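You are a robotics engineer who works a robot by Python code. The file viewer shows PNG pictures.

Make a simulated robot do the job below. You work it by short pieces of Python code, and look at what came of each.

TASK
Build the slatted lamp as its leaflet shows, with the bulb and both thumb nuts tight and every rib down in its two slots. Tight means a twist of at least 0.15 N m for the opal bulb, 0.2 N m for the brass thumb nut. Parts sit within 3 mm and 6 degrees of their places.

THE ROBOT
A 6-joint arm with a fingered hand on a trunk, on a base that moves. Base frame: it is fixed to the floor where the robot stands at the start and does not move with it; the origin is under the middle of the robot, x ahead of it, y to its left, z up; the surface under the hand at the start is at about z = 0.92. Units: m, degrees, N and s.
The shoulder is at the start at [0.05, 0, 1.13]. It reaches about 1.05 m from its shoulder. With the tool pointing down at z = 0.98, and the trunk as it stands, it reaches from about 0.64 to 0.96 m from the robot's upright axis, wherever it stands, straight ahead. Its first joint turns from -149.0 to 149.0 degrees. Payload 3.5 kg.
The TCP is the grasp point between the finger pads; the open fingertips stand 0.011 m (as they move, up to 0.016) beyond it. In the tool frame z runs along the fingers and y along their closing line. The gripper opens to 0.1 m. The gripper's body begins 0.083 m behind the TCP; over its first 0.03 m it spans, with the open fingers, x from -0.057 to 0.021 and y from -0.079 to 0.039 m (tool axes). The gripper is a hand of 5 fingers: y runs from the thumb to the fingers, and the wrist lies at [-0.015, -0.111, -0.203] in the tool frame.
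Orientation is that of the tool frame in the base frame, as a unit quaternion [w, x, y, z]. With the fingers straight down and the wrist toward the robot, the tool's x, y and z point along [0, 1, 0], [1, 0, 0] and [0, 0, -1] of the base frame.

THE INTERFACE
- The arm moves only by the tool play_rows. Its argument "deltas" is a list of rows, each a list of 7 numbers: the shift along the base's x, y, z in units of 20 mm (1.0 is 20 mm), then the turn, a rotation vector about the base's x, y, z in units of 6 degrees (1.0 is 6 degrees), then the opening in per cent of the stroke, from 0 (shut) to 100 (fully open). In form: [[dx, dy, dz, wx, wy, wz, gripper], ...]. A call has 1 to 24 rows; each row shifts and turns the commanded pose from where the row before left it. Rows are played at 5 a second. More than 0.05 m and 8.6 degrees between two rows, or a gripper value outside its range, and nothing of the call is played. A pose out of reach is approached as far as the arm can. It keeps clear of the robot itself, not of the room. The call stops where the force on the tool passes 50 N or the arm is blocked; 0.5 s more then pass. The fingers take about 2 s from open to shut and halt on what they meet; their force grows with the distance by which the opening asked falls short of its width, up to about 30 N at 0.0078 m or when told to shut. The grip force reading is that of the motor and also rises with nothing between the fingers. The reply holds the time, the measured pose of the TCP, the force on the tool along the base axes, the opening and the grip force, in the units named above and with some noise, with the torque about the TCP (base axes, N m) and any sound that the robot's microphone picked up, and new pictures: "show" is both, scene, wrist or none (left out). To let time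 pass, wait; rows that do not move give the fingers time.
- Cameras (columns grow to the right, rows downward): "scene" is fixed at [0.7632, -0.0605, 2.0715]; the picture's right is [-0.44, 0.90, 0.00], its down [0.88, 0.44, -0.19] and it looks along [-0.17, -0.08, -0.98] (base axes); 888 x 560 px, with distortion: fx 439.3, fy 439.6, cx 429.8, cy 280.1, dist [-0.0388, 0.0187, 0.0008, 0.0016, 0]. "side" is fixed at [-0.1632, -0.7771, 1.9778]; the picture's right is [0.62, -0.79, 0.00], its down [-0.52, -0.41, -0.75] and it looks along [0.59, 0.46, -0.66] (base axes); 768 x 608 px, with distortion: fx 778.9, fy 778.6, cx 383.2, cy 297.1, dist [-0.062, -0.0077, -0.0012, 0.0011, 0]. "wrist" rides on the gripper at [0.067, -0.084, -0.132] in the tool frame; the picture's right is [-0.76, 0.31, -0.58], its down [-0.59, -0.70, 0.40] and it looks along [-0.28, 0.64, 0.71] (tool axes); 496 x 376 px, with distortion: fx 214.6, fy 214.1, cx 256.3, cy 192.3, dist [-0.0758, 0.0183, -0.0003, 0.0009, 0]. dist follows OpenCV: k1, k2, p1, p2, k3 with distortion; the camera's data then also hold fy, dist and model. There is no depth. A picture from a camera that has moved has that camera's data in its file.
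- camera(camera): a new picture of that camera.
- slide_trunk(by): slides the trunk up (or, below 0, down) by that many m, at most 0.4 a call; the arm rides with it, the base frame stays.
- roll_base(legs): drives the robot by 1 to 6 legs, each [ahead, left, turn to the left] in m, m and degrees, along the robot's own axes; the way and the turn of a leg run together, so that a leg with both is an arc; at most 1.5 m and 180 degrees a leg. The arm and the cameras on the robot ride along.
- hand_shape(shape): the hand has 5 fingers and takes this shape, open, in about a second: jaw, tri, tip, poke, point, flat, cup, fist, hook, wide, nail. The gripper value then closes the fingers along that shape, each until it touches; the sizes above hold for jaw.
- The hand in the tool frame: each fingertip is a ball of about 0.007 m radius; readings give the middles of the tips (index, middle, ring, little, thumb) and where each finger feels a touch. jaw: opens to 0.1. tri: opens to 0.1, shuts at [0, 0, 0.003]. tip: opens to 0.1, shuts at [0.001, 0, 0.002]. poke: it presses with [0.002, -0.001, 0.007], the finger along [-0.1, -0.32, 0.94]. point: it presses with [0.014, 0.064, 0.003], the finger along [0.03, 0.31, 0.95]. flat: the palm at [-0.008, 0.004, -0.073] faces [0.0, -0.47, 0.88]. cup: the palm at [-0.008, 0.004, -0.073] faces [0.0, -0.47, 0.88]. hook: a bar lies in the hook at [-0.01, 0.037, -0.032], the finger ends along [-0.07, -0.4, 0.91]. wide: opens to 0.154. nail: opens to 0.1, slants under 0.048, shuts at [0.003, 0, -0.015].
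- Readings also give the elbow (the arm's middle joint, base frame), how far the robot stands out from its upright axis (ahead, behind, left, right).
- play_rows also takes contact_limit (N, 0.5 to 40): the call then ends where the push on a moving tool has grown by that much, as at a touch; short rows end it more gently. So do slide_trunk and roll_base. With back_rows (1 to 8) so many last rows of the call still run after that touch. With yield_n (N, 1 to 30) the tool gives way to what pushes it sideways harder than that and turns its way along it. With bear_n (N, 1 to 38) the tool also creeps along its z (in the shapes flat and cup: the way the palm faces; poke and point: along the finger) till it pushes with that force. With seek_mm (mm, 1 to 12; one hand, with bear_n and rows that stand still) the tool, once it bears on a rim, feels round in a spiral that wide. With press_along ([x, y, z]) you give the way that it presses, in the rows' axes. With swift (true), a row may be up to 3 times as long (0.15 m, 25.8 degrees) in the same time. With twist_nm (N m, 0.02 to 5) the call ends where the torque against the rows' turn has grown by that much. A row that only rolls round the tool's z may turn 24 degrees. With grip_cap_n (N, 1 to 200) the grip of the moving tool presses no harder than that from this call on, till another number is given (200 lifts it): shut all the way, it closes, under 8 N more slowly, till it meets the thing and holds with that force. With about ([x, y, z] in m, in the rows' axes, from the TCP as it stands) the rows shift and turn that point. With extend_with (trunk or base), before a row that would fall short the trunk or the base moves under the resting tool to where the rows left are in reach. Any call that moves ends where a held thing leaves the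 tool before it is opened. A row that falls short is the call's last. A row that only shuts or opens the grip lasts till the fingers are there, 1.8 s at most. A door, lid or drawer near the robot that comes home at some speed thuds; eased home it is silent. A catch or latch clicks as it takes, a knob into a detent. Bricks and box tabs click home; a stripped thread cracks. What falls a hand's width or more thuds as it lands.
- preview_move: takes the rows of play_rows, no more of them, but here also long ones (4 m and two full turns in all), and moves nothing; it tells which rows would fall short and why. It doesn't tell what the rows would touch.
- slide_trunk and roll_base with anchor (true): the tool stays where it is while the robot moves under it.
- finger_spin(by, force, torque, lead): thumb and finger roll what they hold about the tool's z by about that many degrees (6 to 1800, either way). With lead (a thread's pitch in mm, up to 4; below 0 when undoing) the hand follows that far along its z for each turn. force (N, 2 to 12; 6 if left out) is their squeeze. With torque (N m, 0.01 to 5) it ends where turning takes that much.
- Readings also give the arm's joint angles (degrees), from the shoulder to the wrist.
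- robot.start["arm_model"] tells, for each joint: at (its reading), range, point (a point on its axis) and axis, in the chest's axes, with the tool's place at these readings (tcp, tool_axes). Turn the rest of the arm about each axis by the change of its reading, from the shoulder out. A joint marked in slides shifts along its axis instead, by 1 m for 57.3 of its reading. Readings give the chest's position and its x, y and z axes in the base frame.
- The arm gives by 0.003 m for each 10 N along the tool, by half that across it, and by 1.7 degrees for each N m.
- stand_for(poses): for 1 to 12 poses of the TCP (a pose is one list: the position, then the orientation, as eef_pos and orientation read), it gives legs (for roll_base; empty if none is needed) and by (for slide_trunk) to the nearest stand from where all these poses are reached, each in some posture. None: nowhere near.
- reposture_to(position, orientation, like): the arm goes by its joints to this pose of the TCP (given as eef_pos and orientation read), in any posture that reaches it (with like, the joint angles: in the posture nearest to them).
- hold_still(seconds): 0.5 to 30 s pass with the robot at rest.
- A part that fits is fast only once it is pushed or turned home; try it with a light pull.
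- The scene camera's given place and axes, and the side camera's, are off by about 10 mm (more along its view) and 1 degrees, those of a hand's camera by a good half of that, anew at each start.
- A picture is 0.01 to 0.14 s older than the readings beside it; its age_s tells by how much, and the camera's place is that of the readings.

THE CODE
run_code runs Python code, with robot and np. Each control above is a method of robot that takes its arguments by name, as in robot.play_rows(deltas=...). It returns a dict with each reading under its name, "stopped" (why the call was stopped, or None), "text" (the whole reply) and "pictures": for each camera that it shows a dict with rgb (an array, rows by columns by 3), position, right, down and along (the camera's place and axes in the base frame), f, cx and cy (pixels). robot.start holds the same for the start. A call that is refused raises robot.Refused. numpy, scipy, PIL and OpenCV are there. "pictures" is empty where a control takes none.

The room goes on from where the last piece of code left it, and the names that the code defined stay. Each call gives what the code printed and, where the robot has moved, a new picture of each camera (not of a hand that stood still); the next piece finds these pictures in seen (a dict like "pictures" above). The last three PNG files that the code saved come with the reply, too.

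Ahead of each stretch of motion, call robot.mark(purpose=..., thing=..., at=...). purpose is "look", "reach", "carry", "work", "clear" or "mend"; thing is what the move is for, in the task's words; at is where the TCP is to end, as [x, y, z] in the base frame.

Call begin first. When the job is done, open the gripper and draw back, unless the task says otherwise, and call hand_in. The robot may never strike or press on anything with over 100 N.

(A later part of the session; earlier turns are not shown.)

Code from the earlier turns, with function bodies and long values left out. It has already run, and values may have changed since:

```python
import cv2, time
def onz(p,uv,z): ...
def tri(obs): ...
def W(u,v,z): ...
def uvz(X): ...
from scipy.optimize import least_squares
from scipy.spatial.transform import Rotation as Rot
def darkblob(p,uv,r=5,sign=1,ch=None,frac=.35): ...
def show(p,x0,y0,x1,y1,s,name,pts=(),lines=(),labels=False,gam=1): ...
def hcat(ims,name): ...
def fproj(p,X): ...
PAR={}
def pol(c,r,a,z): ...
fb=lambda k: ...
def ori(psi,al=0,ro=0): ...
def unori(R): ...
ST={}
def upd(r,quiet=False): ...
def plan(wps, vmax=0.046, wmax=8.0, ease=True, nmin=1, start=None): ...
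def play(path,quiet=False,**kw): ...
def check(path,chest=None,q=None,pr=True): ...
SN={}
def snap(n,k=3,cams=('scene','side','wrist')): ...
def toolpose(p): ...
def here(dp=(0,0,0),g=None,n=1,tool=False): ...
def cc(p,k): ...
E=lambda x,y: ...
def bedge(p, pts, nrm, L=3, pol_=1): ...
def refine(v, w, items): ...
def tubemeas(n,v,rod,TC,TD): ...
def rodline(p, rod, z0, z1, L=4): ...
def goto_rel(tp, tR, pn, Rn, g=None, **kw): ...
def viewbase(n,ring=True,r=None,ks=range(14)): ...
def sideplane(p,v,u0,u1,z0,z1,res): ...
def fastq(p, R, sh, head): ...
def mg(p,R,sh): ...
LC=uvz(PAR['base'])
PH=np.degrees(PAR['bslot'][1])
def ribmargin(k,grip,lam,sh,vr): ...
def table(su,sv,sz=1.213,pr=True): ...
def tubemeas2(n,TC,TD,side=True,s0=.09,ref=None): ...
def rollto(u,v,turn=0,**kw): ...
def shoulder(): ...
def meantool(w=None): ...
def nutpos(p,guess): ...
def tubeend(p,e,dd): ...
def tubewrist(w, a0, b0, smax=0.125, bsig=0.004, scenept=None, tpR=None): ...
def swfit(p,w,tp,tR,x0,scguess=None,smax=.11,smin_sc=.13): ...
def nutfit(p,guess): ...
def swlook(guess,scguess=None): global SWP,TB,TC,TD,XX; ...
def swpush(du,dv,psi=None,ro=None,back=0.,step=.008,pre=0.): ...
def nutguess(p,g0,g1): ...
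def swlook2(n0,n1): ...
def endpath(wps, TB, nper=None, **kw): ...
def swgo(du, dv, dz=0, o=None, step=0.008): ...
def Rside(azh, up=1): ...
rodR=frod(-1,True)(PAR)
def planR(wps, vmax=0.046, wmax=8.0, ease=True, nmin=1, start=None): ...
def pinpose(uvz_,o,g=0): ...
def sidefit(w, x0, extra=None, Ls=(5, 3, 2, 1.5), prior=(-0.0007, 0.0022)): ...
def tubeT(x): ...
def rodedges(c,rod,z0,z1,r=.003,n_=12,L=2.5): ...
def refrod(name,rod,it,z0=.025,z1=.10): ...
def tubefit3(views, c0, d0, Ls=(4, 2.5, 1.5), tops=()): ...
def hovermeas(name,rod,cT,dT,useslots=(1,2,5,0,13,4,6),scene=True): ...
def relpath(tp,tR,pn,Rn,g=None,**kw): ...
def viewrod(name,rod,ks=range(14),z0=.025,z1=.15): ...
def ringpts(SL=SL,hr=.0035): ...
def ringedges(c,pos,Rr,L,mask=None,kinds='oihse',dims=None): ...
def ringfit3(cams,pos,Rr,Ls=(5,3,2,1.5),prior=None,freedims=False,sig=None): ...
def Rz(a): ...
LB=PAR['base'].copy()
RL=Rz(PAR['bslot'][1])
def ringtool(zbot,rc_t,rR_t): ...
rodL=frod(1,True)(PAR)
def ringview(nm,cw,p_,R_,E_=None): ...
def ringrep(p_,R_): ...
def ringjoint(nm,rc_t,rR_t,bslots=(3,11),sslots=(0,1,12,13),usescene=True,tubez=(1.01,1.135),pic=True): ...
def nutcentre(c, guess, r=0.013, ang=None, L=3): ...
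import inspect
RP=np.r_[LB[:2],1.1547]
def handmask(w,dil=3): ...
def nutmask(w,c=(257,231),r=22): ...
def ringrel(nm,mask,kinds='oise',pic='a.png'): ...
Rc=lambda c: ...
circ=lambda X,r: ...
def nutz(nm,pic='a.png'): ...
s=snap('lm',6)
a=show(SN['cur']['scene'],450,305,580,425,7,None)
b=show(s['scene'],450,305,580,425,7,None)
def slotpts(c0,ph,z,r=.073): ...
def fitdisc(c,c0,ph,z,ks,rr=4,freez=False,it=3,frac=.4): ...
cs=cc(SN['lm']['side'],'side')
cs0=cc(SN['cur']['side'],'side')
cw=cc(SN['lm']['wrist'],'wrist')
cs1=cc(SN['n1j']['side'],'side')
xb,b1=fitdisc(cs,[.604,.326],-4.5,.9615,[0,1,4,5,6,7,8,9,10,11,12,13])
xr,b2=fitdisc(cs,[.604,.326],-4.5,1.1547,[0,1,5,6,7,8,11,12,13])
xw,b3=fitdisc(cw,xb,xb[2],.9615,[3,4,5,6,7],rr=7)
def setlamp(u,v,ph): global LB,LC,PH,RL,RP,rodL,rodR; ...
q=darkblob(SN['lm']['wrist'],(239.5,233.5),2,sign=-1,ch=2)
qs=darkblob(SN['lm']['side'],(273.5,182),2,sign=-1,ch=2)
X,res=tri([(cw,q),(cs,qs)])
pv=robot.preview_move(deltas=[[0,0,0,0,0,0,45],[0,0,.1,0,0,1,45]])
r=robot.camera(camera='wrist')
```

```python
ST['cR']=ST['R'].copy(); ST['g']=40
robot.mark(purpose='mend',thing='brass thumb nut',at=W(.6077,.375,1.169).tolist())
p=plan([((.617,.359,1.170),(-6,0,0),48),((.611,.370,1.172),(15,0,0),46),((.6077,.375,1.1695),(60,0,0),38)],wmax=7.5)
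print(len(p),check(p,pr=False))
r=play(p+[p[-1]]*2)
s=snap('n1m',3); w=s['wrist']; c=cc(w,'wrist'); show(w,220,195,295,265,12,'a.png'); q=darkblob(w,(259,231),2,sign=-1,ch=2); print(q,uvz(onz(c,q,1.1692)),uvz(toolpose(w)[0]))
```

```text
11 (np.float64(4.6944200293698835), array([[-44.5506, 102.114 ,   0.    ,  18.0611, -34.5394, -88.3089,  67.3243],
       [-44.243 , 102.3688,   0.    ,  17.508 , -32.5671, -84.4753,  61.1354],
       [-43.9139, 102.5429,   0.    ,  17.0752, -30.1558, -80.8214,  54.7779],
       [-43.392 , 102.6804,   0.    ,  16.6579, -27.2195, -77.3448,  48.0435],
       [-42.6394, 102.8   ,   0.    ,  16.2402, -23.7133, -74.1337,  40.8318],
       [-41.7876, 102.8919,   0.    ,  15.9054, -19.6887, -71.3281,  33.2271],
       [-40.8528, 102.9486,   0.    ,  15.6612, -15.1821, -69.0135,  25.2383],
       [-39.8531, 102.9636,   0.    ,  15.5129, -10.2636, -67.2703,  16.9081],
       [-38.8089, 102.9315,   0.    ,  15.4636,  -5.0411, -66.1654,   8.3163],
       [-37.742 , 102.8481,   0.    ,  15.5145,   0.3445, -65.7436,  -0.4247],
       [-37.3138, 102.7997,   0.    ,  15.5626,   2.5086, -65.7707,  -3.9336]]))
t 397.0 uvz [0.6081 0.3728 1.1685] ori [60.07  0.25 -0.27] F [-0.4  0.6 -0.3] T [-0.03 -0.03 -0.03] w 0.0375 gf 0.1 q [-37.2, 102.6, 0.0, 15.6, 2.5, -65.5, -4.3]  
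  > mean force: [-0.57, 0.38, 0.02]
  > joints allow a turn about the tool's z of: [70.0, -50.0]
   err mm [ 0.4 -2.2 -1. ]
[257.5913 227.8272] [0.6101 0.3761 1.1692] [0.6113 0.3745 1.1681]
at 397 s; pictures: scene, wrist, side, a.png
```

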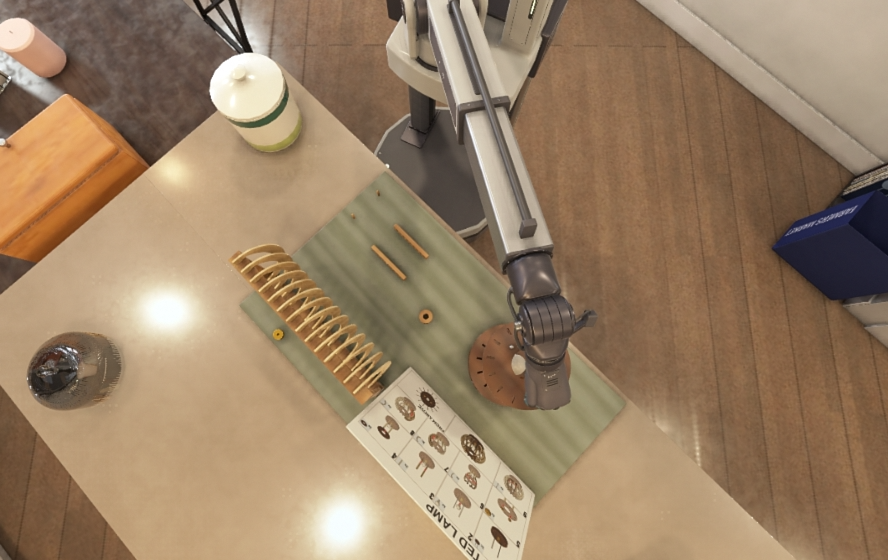

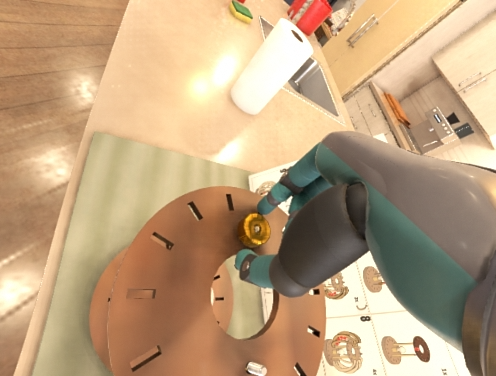

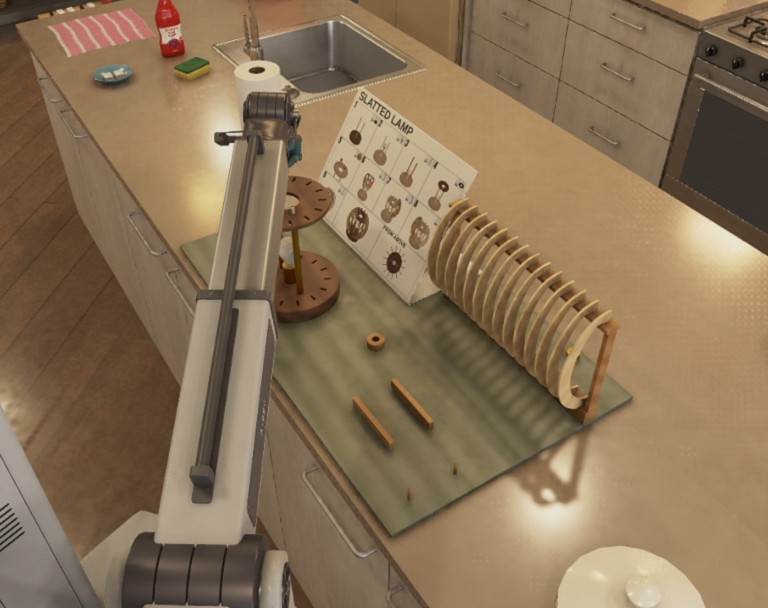

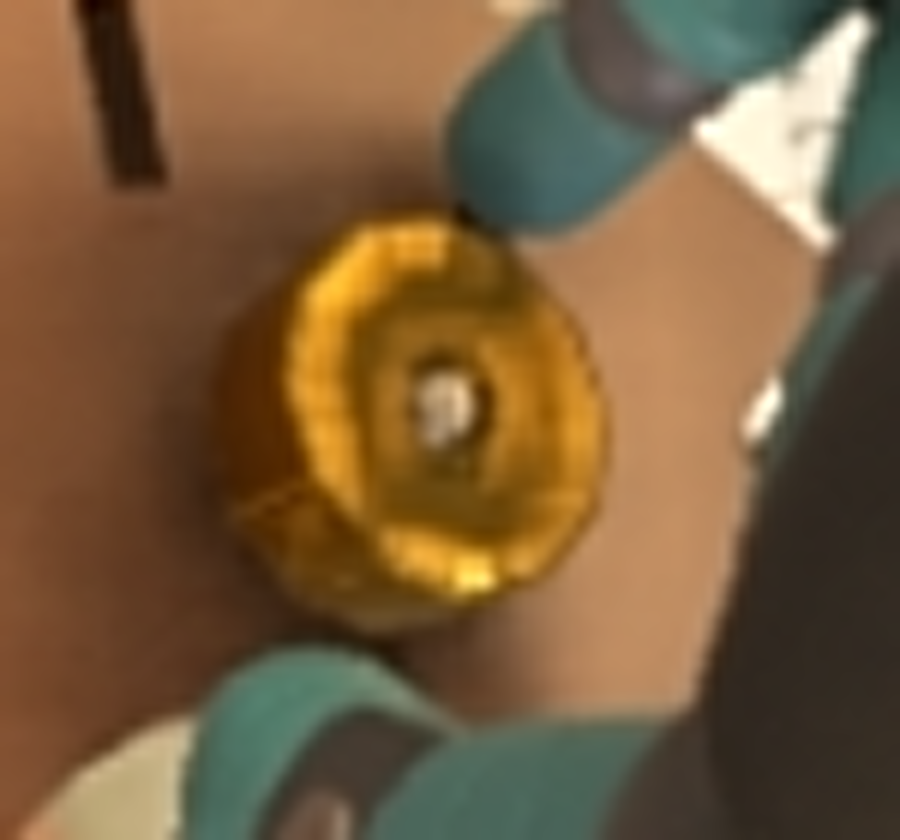

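```python
robot.mark(purpose='work',thing='brass thumb nut',at=W(.6077,.375,1.168).tolist())
r=play(here((0,.0022,-.0003),g=32)+here((0,.0022,-.0003),g=0,n=1)*3); print(r['text'])
s=snap('n1n',3); w=s['wrist']; show(w,220,195,295,265,12,'a.png');
```

```text
t 399.5 uvz [0.6085 0.3766 1.1685] ori [60.23  0.25 -0.27] F [-2.1  0.5  0.1] T [-0.01 -0.03  0.08] w 0.019 gf 30.1 q [-37.2, 102.5, 0.0, 15.7, 2.6, -65.4, -4.3]  
  > mean force: [-0.85, 0.66, 0.2]
  > touch: [[0.0007, 0.0118, 0.0029], -, -, -, [-0.0001, -0.0148, 0.0011]]
  > joints allow a turn about the tool's z of: [70.0, -50.0]
   err mm [ 0.8 -0.6 -0.7]
time: 399.5
eef_pos: [0.698, 0.158, 1.1685]
orientation: [0.003, 0.413, 0.911, 0.001]
contact_force: [-1.8, 1.1, 0.1]
mean force: [-0.85, 0.66, 0.2]
ft_torque: [-0.02, -0.03, 0.08]
width: 0.019
grip_force: 30.1
shape: tip
fingertips: [[0.0005, 0.0142, 0.0026], [-0.0082, -0.0163, -0.0439], [-0.0227, -0.02, -0.0508], [-0.0318, -0.0179, -0.0603], [-0.0021, -0.019, 0.002]]
touch: [[0.0007, 0.0118, 0.0029], -, -, -, [-0.0001, -0.0148, 0.0011]]
joint angles: [-37.2, 102.5, 0.0, 15.7, 2.6, -65.4, -4.3]
elbow: [0.5464, 0.0137, 1.3475]
joints allow a turn about the tool's z of: [70.0, -50.0]
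trunk travel left (down, up): [-0.703, 0.007]
robot x, y, heading: [-0.0083, -0.3758, -0.0]
stands out: [0.767, 0.341, 0.573, 0.317]
chest position: [-0.0121, -0.3728, 1.2071]
chest axes: [[1.0, -0.0002, 0.0007], [0.0002, 1.0, -0.0018], [-0.0007, 0.0018, 1.0]]
at 399 s; pictures: scene, wrist, side, a.png
```

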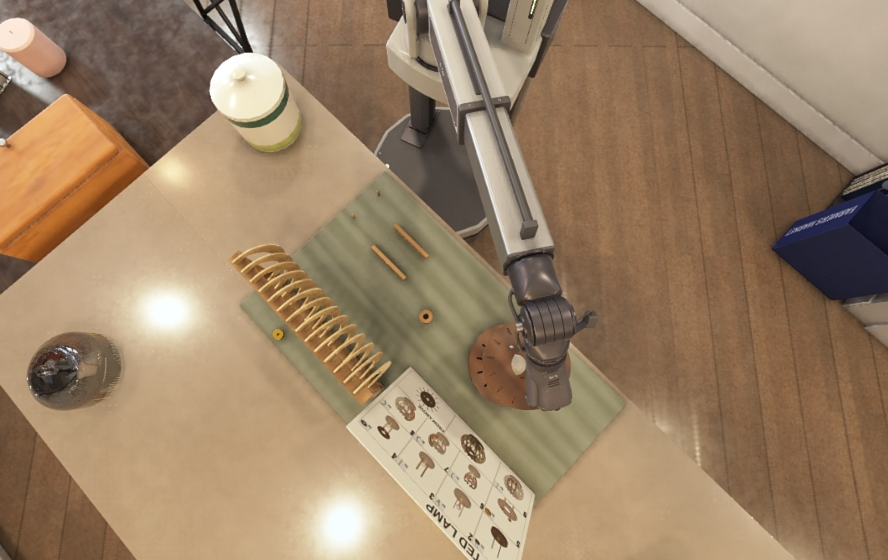

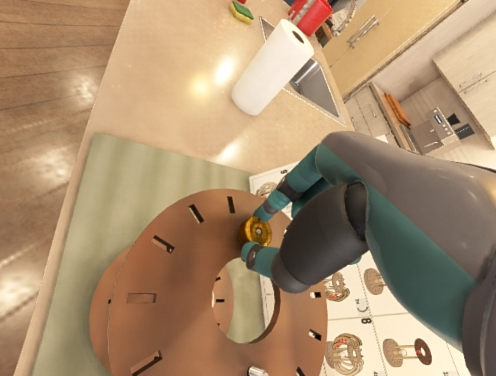

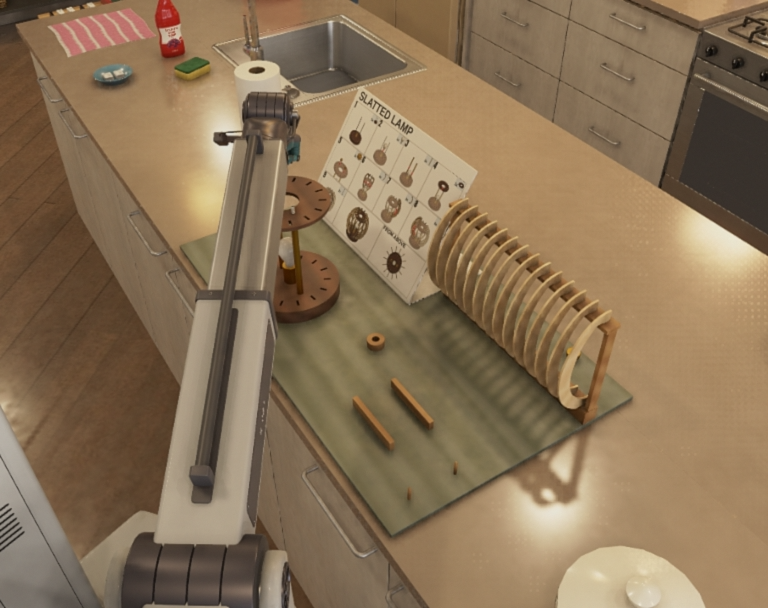

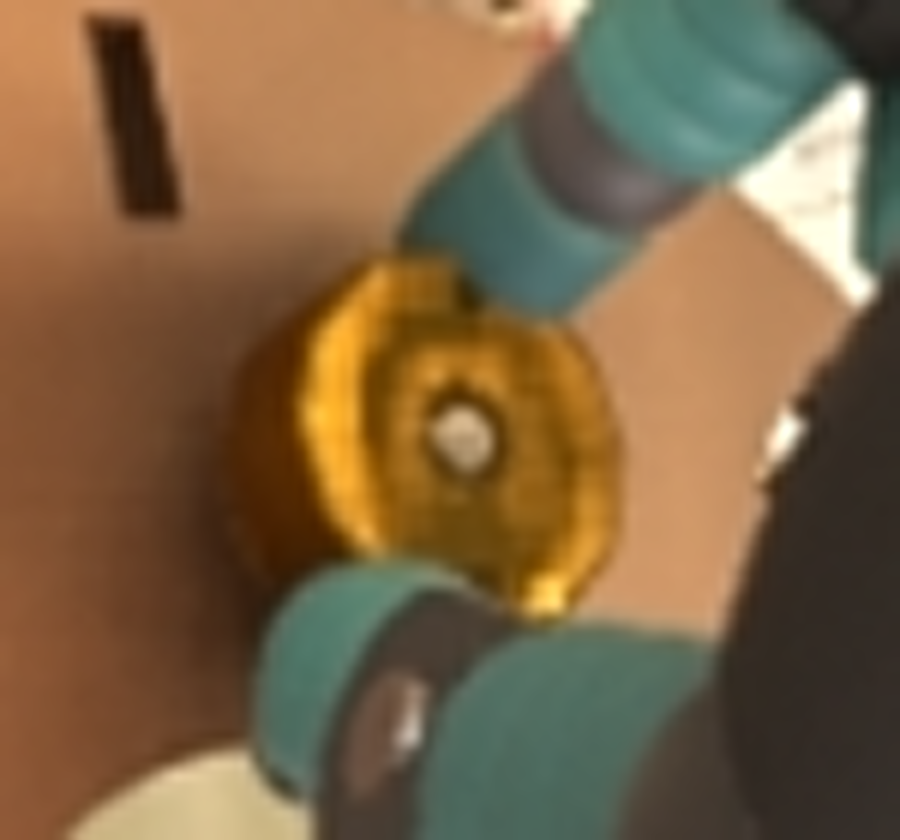

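```python
def twist(deg,step,dn):
    n=int(round(abs(deg)/step)); p=[(ST['cp'].copy(),Rot.from_euler('z',-step*(i+1),degrees=True).as_matrix()@ST['cR'],0) for i in range(n)]
    return play(p,twist_nm=dn)
r=twist(30,2,.18); print(r['text'])
s=snap('n1o',3); w=s['wrist']; a=show(SN['n1n']['wrist'],220,195,295,265,11,None); b=show(w,220,195,295,265,11,None); hcat([a,b],'a.png')
```

```text
t 403.6 uvz [0.6137 0.3738 1.168 ] ori [34.78  0.35 -0.46] F [ 3.3 -3.   0. ] T [0.06 0.06 0.01] w 0.0027 gf 30.4 q [-40.8, 102.5, 0.0, 15.8, -16.3, -68.7, 26.1] STOP: stopped in row 14: the torque grew by the amount asked; the commanded pose is now the measured one
  > joints allow a turn about the tool's z of: [40.0, -70.0]
  > stopped in row 14: the torque grew by the amount asked; the commanded pose is now the measured one
   err mm [ 6.  -3.4 -1.2]
time: 403.6
eef_pos: [0.702, 0.1536, 1.168]
orientation: [0.005, 0.603, 0.797, 0.0]
contact_force: [2.1, -3.9, 0.0]
ft_torque: [0.08, 0.04, 0.01]
width: 0.0027
grip_force: 30.4
shape: tip
fingertips: [[0.003, 0.0022, 0.0], [-0.008, -0.0161, -0.0505], [-0.023, -0.0194, -0.0554], [-0.032, -0.0173, -0.0624], [0.0054, -0.0061, -0.002]]
joint angles: [-40.8, 102.5, 0.0, 15.8, -16.3, -68.7, 26.1]
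elbow: [0.5219, 0.0442, 1.35]
joints allow a turn about the tool's z of: [40.0, -70.0]
trunk travel left (down, up): [-0.703, 0.007]
robot x, y, heading: [-0.0082, -0.3758, -0.0]
stands out: [0.758, 0.341, 0.583, 0.317]
chest position: [-0.0126, -0.3719, 1.2078]
chest axes: [[1.0, -0.0005, 0.0002], [0.0005, 1.0, -0.001], [-0.0002, 0.001, 1.0]]
stopped in row 14: the torque grew by the amount asked; the commanded pose is now the measured one
at 404 s; pictures: scene, wrist, side, a.png
```

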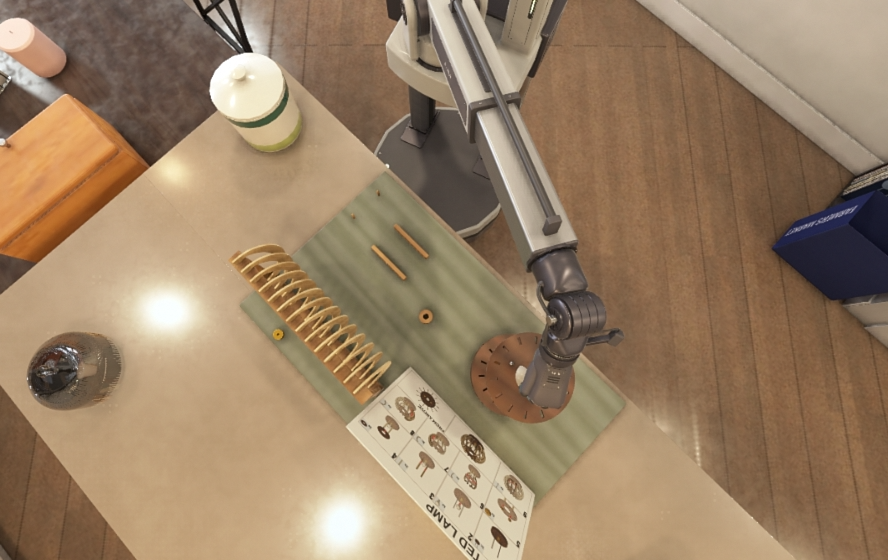

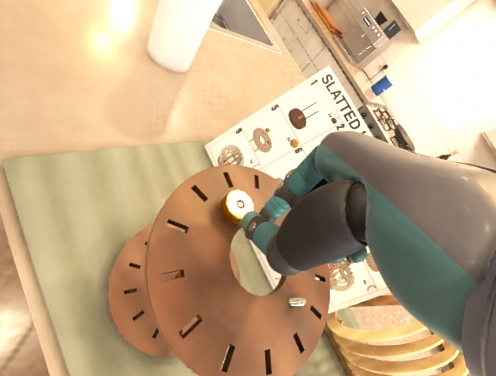

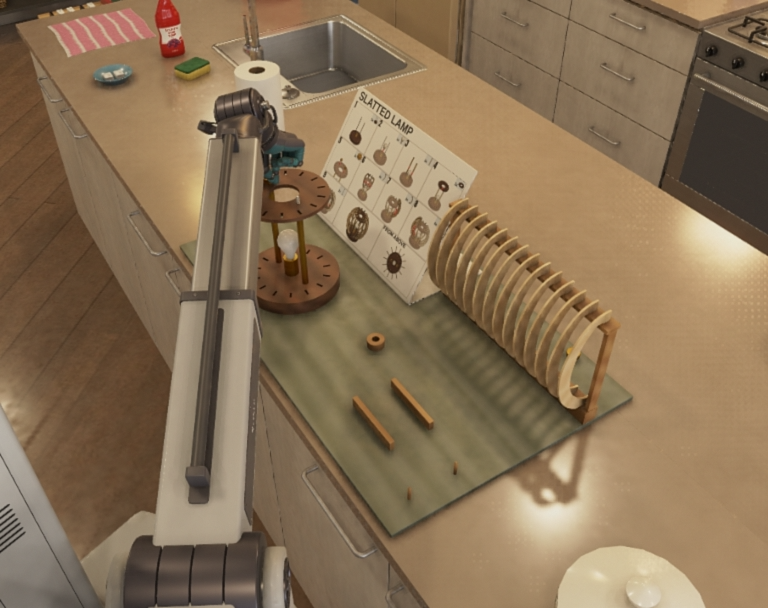

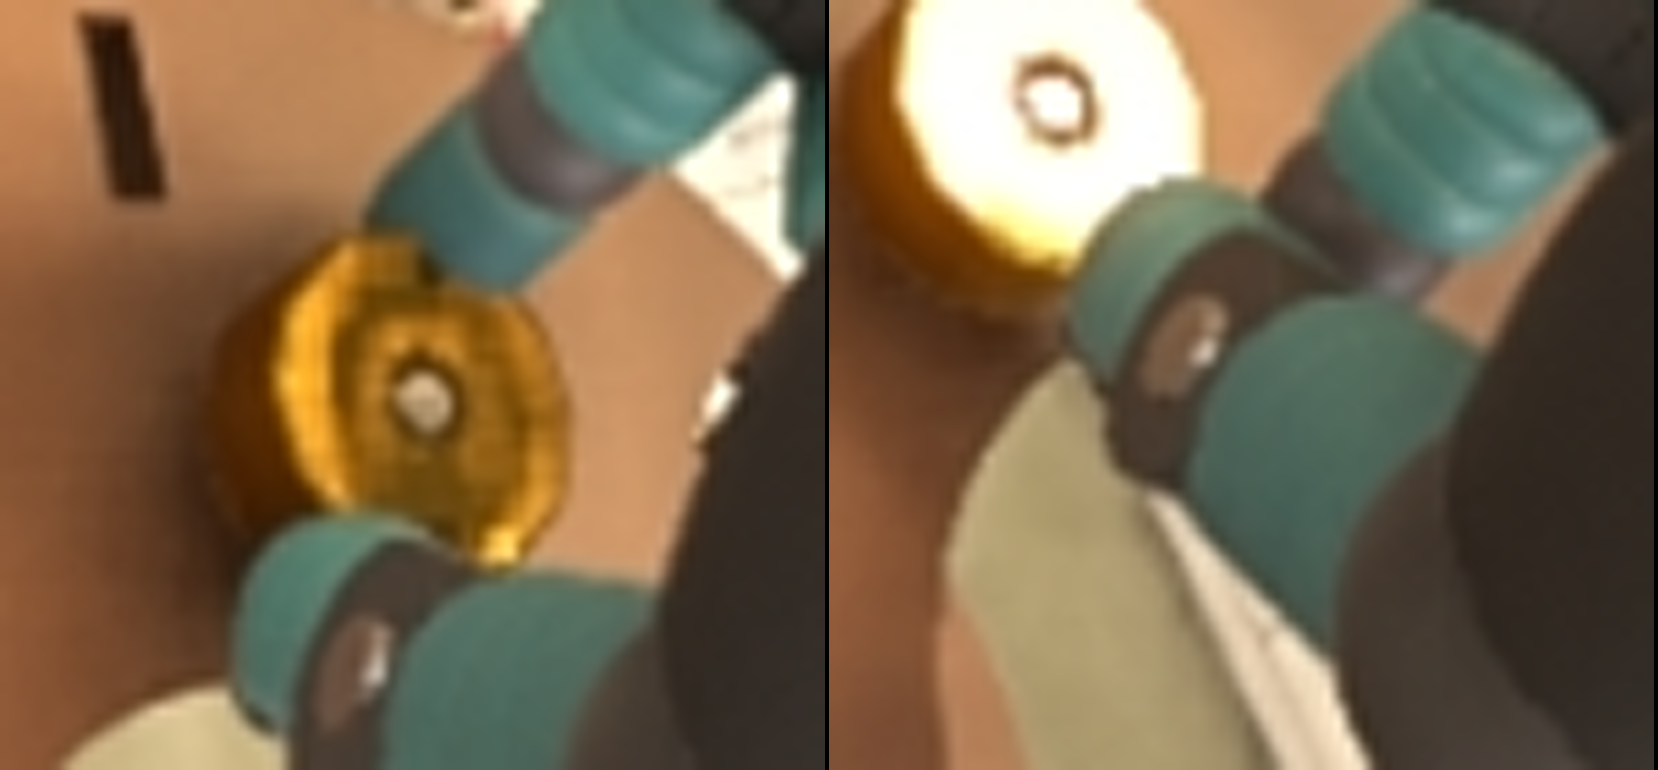

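```python
s=snap('lm2',6)
a=show(SN['lm']['side'],225,160,365,330,5.5,None); b=show(s['side'],225,160,365,330,5.5,None); hcat([a,b],'a.png')
a=show(SN['lm']['scene'],450,305,590,435,6.5,None); b=show(s['scene'],450,305,590,435,6.5,None); hcat([a,b],'b.png')
show(s['wrist'],100,150,360,376,4.5,'c.png');
cs=cc(s['side'],'side'); cw=cc(s['wrist'],'wrist')
q=darkblob(s['wrist'],(240.5,204),2,sign=-1,ch=2); n=onz(cw,q,1.1692); print('nut',uvz(n)); r2=onz(cw,(302,302),1.1692); print('rod R',uvz(r2)); print(uvz((n+r2)/2), np.degrees(np.arctan2(*uvz(n-r2)[[1,0]]))-90)
```

```text
nut [0.6099 0.3975 1.1692]
rod R [0.622  0.3054 1.1692]
[0.616  0.3514 1.1692] 7.453435660567521
at 404 s; pictures: a.png, b.png, c.png
```

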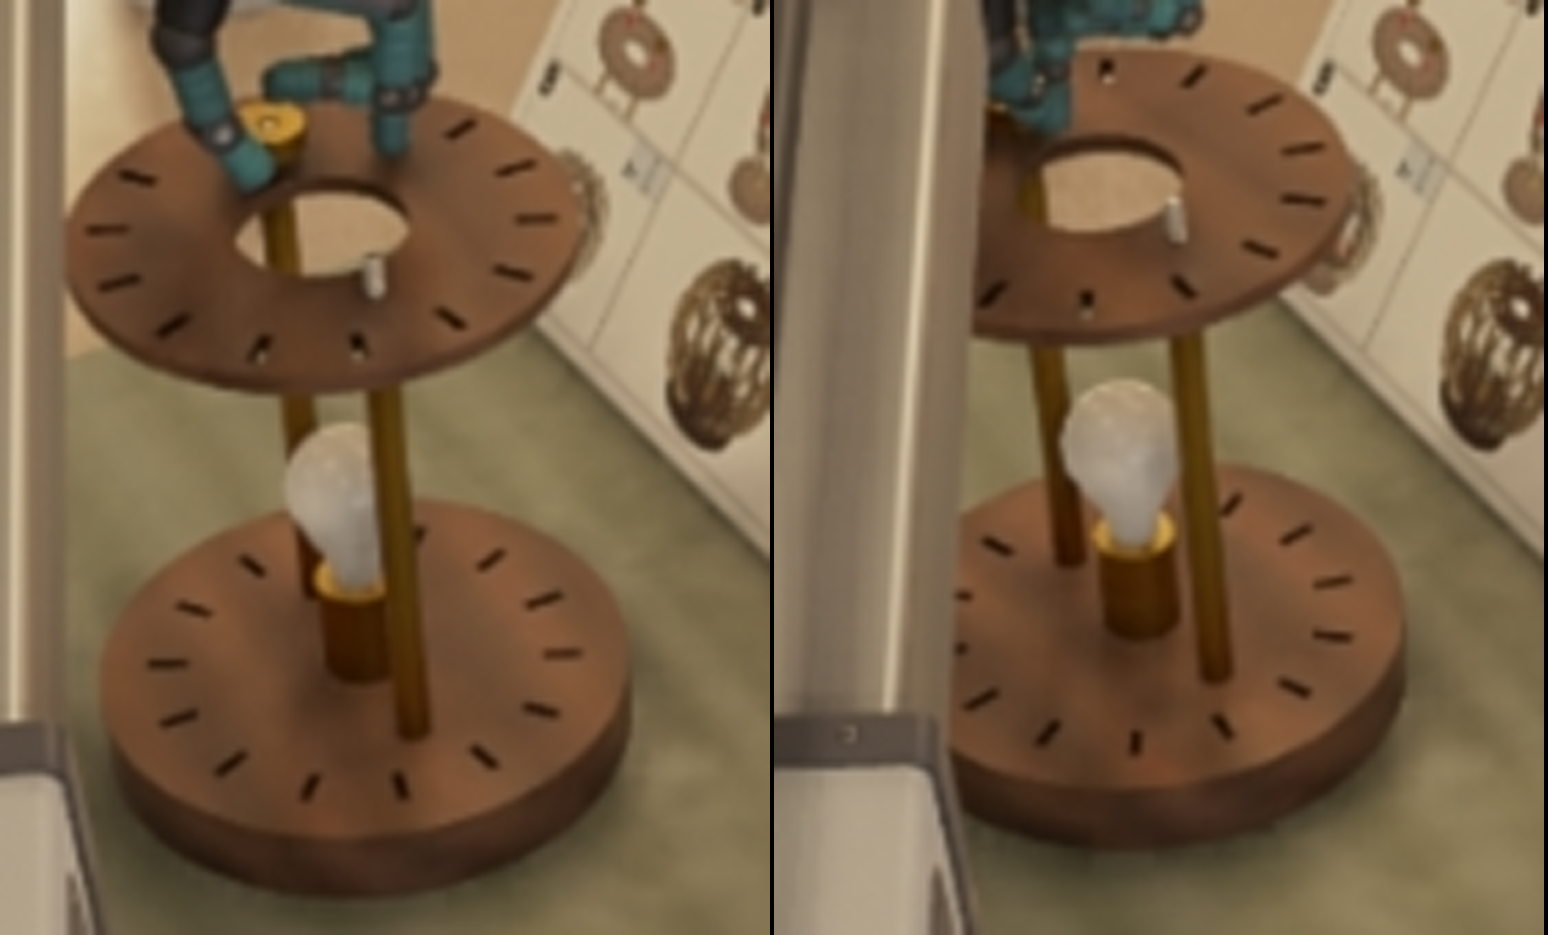

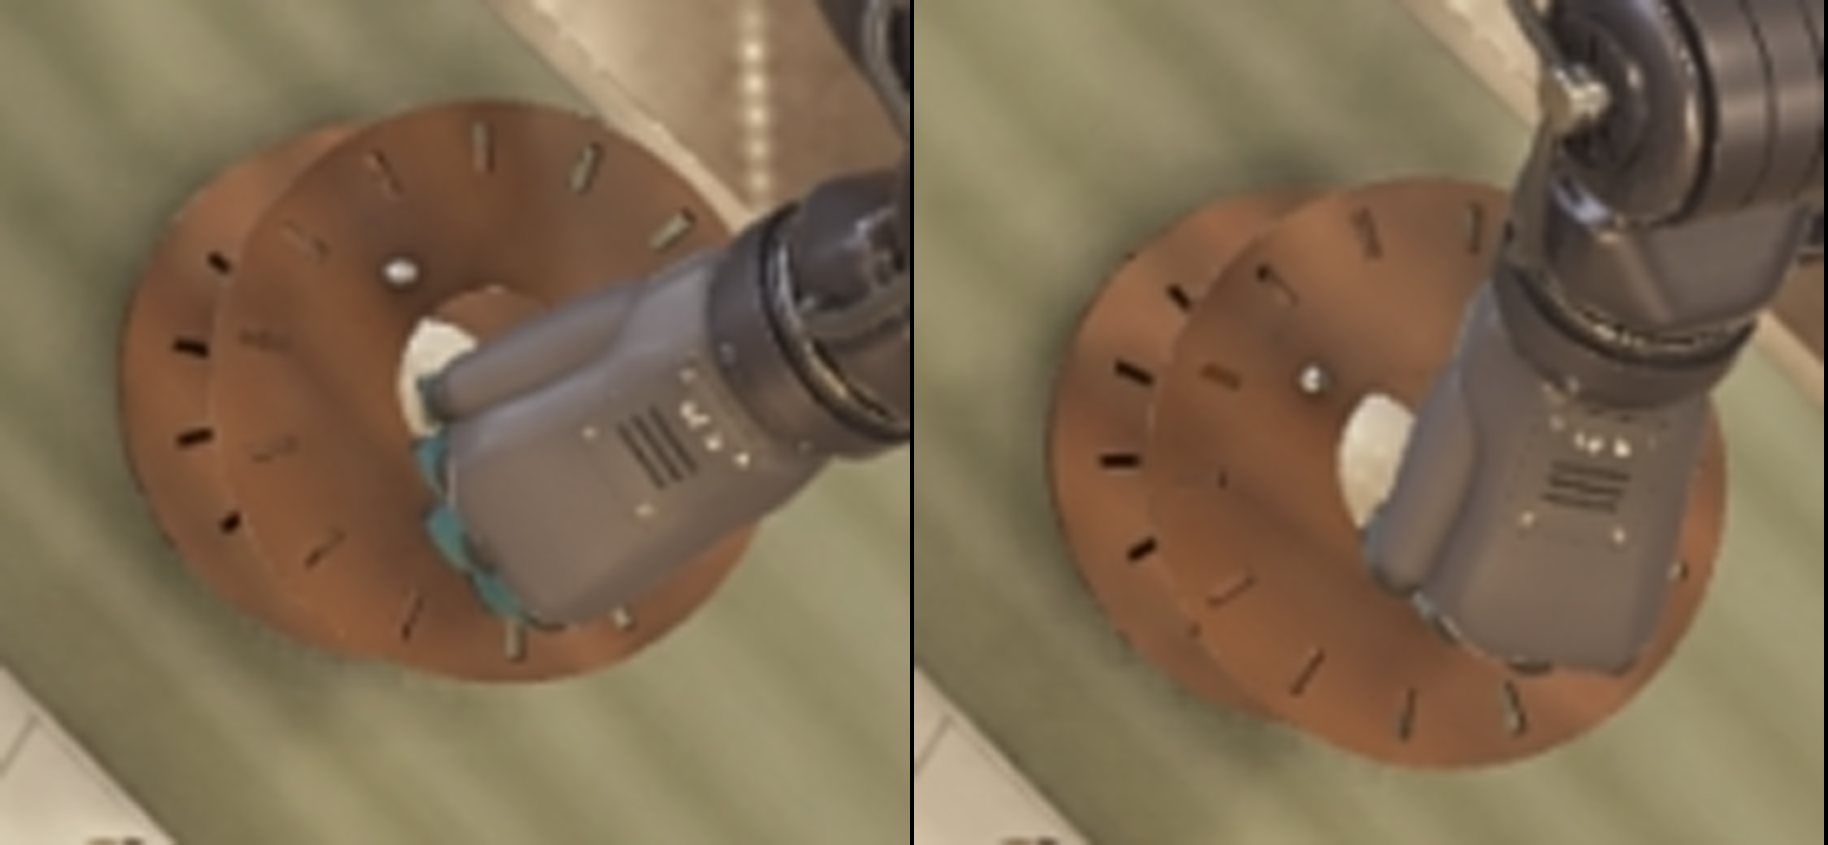

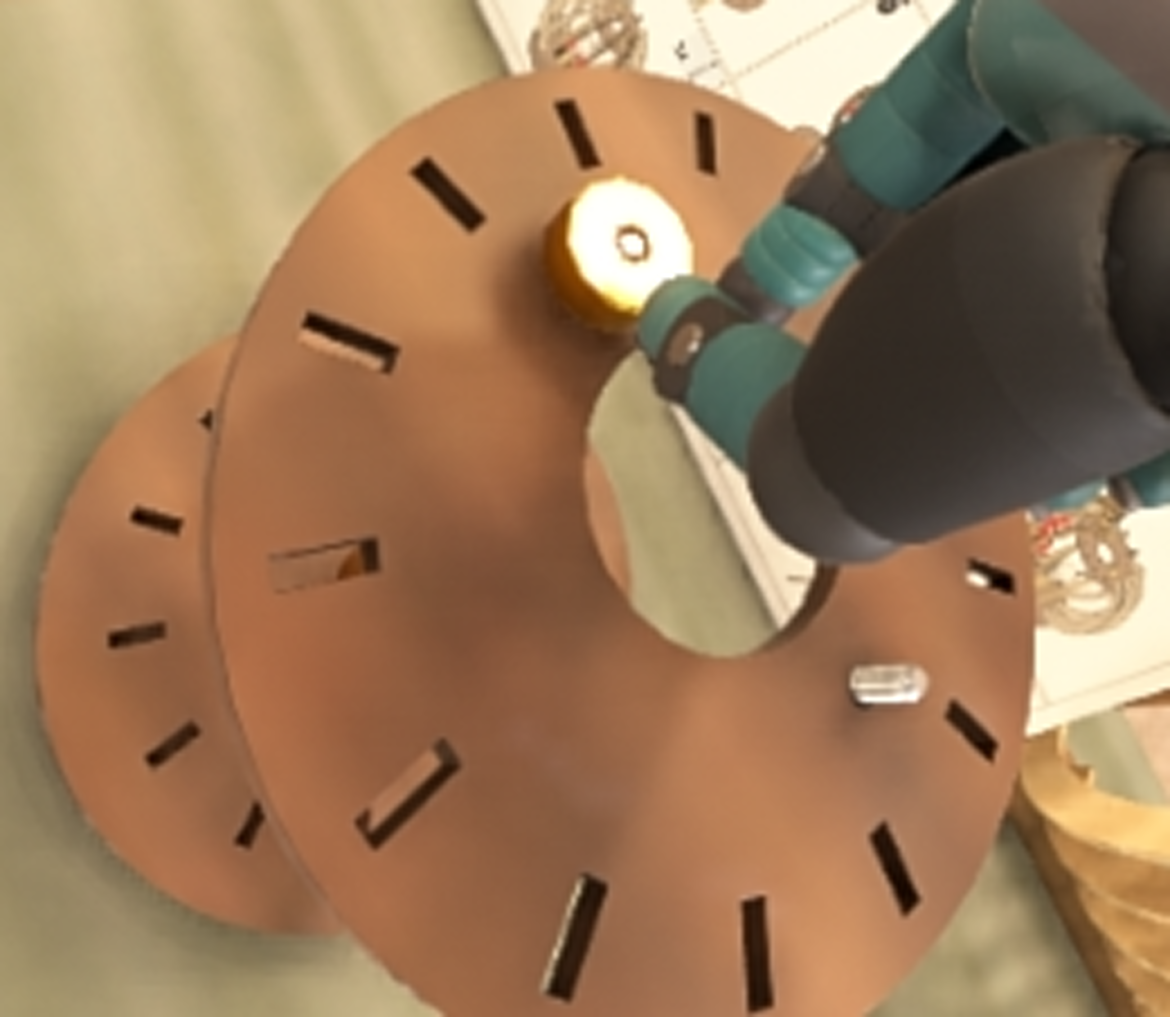

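```python
xb,b1=fitdisc(cs,[.616,.351],7.4,.9615,[0,1,4,7,8,9,10,11,12,13]); xr,b2=fitdisc(cs,[.616,.351],7.4,1.1547,[0,1,8,10,11,12,13])
xw,b3=fitdisc(cw,xb,xb[2],.9615,[4,5,6],rr=7); xw2,b4=fitdisc(cw,xr,xr[2],1.1547,[1,2,3,8,9,10],rr=12,freez=True)
show(cs,225,160,365,330,5.5,'a.png',pts=np.vstack([b1,b2])); show(cw,100,150,360,376,4.5,'c.png',pts=np.vstack([b3,b4]));
print(uvz(toolpose(s['wrist'])[0]),unori(toolpose(s['wrist'])[1]))
```

```text
disc [0.6167 0.3514 8.5784 0.9615] rms px 0.34
disc [0.6156 0.3524 8.5048 1.1547] rms px 0.13
disc [ 0.6164  0.3545 11.6502  0.9615] rms px 0.94
disc [0.6148 0.3508 8.7863 1.157 ] rms px 3.63
[0.6131 0.3725 1.1709] [34.7802  0.3523 -0.4764]
at 404 s; pictures: a.png, c.png
```

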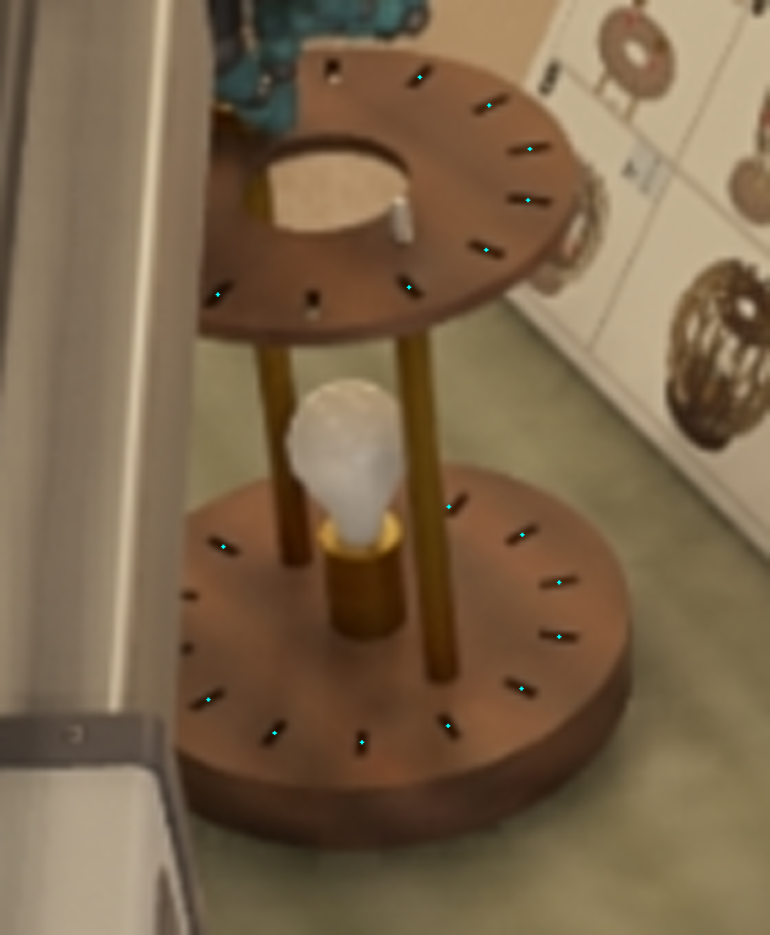

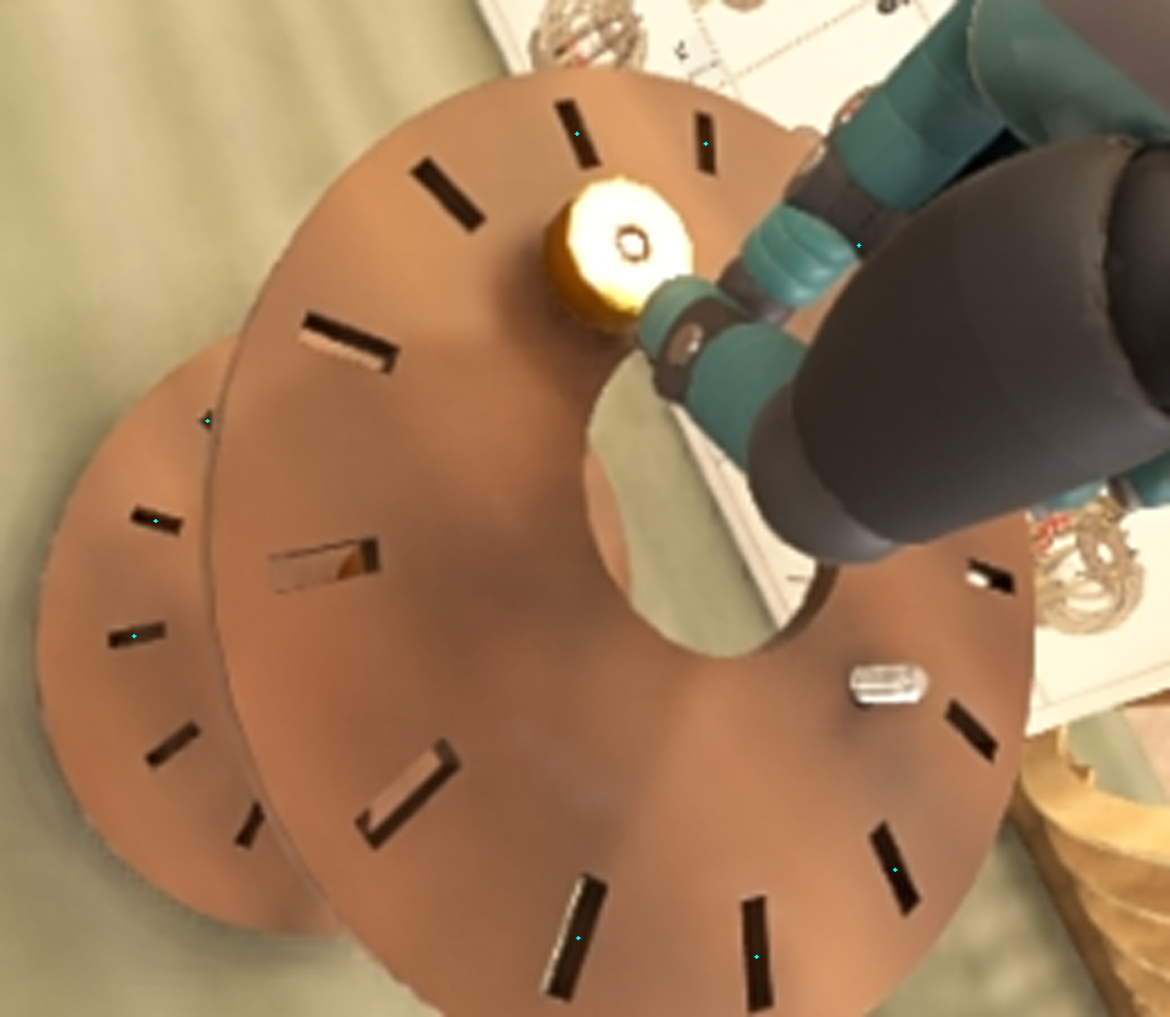

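```python
def nutview(nm,ph,guess,z=1.1690,half=.02,px=500):
    w=SN[nm]['wrist']; c=cc(w,'wrist'); n=onz(c,guess,z); a=np.radians(ph); e1=W(np.cos(a),np.sin(a),0); e2=W(-np.sin(a),np.cos(a),0)
    g=np.linspace(half,-half,px); X=n+g[:,None,None]*e1+g[None,:,None]*e2; q=fproj(c,X.reshape(-1,3)).reshape(px,px,2).astype(np.float32)
    im=cv2.remap(w['rgb'],q[...,0],q[...,1],cv2.INTER_CUBIC)
    for k in range(12):
        t=np.radians(30*k); d=np.array([np.cos(t),np.sin(t)]); cv2.line(im,tuple((px/2+d*px*.40).astype(int).tolist()),tuple((px/2+d*px*.48).astype(int).tolist()),(0,255,255),1,cv2.LINE_AA)
    return im
ims=[nutview('lm',-5.05,(239.4,233.4)),nutview('n1m',-5.05,(256.6,228.7)),nutview('lm2',8.5,(240.2,203.6))]; hcat(ims,'a.png')
```

```text
at 404 s; pictures: a.png
```

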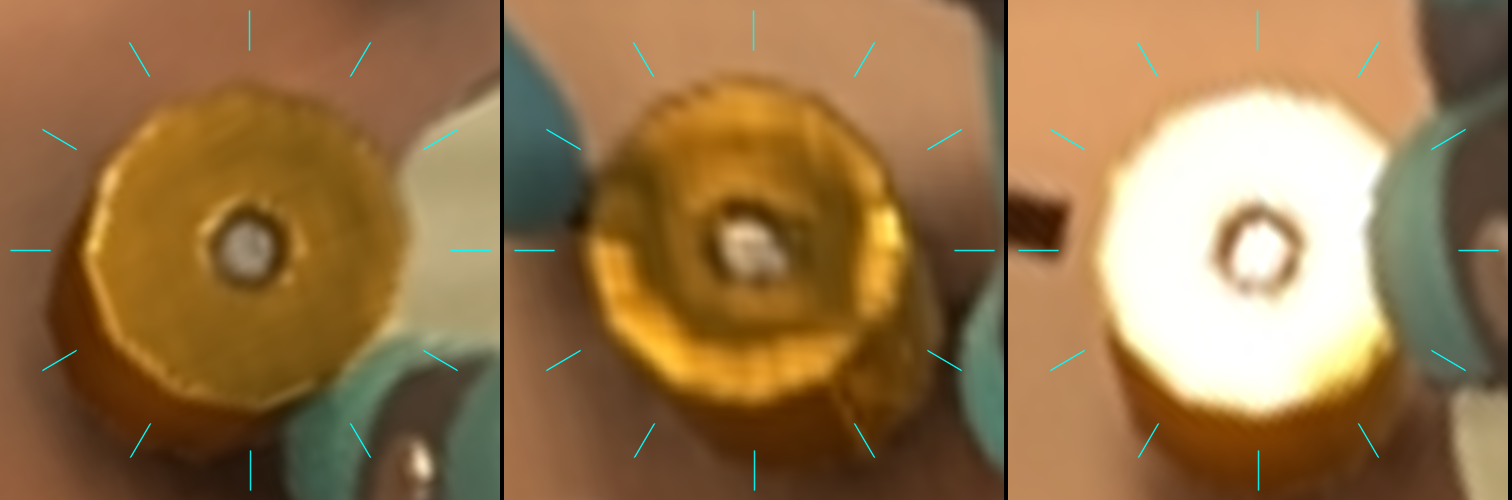

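```python
setlamp(.6163,.3516,8.5); rl=uvz(rodL)
for ps in(75,65,55,45,35): check([(W(rl[0],rl[1],1.168),ori(ps,0,0),0)])
robot.mark(purpose='mend',thing='brass thumb nut',at=W(rl[0],rl[1],1.192).tolist())
p=plan([((.6142,.370,1.176),(36,0,0),6),((.612,.380,1.192),(48,0,0),25),((rl[0],rl[1],1.192),(65,0,0),45)],wmax=7.5,vmax=.02)
print(len(p),check(p,pr=False)[0])
r=play(p); r=upd(robot.hand_shape(shape='tri')); ST['g']=100; print(r['text'])
s=snap('n1p',4); cs=cc(s['side'],'side'); cw=cc(s['wrist'],'wrist')
xb,b1=fitdisc(cs,[.616,.351],8.4,.9615,[0,7,8,9,10,11,12,13]); xr,b2=fitdisc(cs,[.616,.351],8.4,1.1547,[0,1,8,10,11,12,13])
show(cw,100,150,360,376,4.5,'c.png',pts=np.vstack([fproj(cw,slotpts(xr[:2],xr[2],1.1547)),fproj(cw,np.array([rodL,rodR]))]));
```

```text
[0.6095 0.3971 1.1692] [0.6231 0.3061 1.1692]
[0.61  0.397 1.168] [75.  0.  0.] wrist [0.595 0.286 1.371] [-36.  102.2  17.1  12.9 -67.3 -21.3] m 9 
[0.61  0.397 1.168] [65.  0.  0.] wrist [0.576 0.29  1.371] [-37.4 102.3  16.7   5.7 -65.6  -9.3] m 11 
[0.61  0.397 1.168] [55.  0.  0.] wrist [0.558 0.298 1.371] [-38.8 102.4  16.5  -1.8 -65.3   3. ] m 12 
[0.61  0.397 1.168] [45.  0.  0.] wrist [0.542 0.308 1.371] [-40.3 102.4  16.5  -9.3 -66.4  15.3] m 12 
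[0.61  0.397 1.168] [35.  0.  0.] wrist [0.527 0.321 1.371] [-41.8 102.3  16.8 -16.3 -68.8  27.1] m 11 
6 9.771388672350358
t 405.5 uvz [0.6074 0.3987 1.1911] ori [64.95  0.08  0.4 ] F [ 0.4 -0.6  0.1] T [-0.01  0.01 -0.01] w 0.0276 gf 0.2 q [-37.5, 103.9, 0.0, 17.1, 5.9, -67.4, -8.9]  
  > joints allow a turn about the tool's z of: [60.0, -30.0]
   err mm [-2.1  1.6 -0.9]
t 406.6 uvz [0.6072 0.399  1.1916] ori [64.95  0.02  0.26] F [-0.6 -0.  -0.1] T [0.02 0.02 0.01] w 0.0972 gf 0.0 q [-37.5, 104.0, 0.0, 17.2, 5.8, -67.4, -8.9]  
time: 406.6
eef_pos: [0.704, 0.1796, 1.1916]
orientation: [-0.002, 0.375, 0.927, 0.001]
contact_force: [-0.6, 0.2, -0.1]
ft_torque: [0.02, 0.01, 0.01]
width: 0.0972
grip_force: 0.0
shape: tri
fingertips: [[0.0085, 0.0546, 0.0004], [-0.0095, 0.0523, 0.0046], [-0.0242, -0.0167, -0.0403], [-0.0325, -0.0151, -0.0481], [0.0005, -0.057, 0.0034]]
joint angles: [-37.5, 104.0, 0.0, 17.2, 5.8, -67.4, -8.9]
elbow: [0.563, 0.0267, 1.3713]
trunk travel left (down, up): [-0.703, 0.007]
robot x, y, heading: [-0.0082, -0.3758, -0.0]
stands out: [0.777, 0.341, 0.61, 0.317]
chest position: [-0.0122, -0.3725, 1.2085]
chest axes: [[1.0, -0.0003, 0.0005], [0.0003, 1.0, -0.0017], [-0.0005, 0.0017, 1.0]]
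disc [0.6176 0.3509 9.2497 0.9615] rms px 1.54
disc [0.6172 0.3503 9.1895 1.1547] rms px 2.85
at 407 s; pictures: scene, wrist, side, c.png
```

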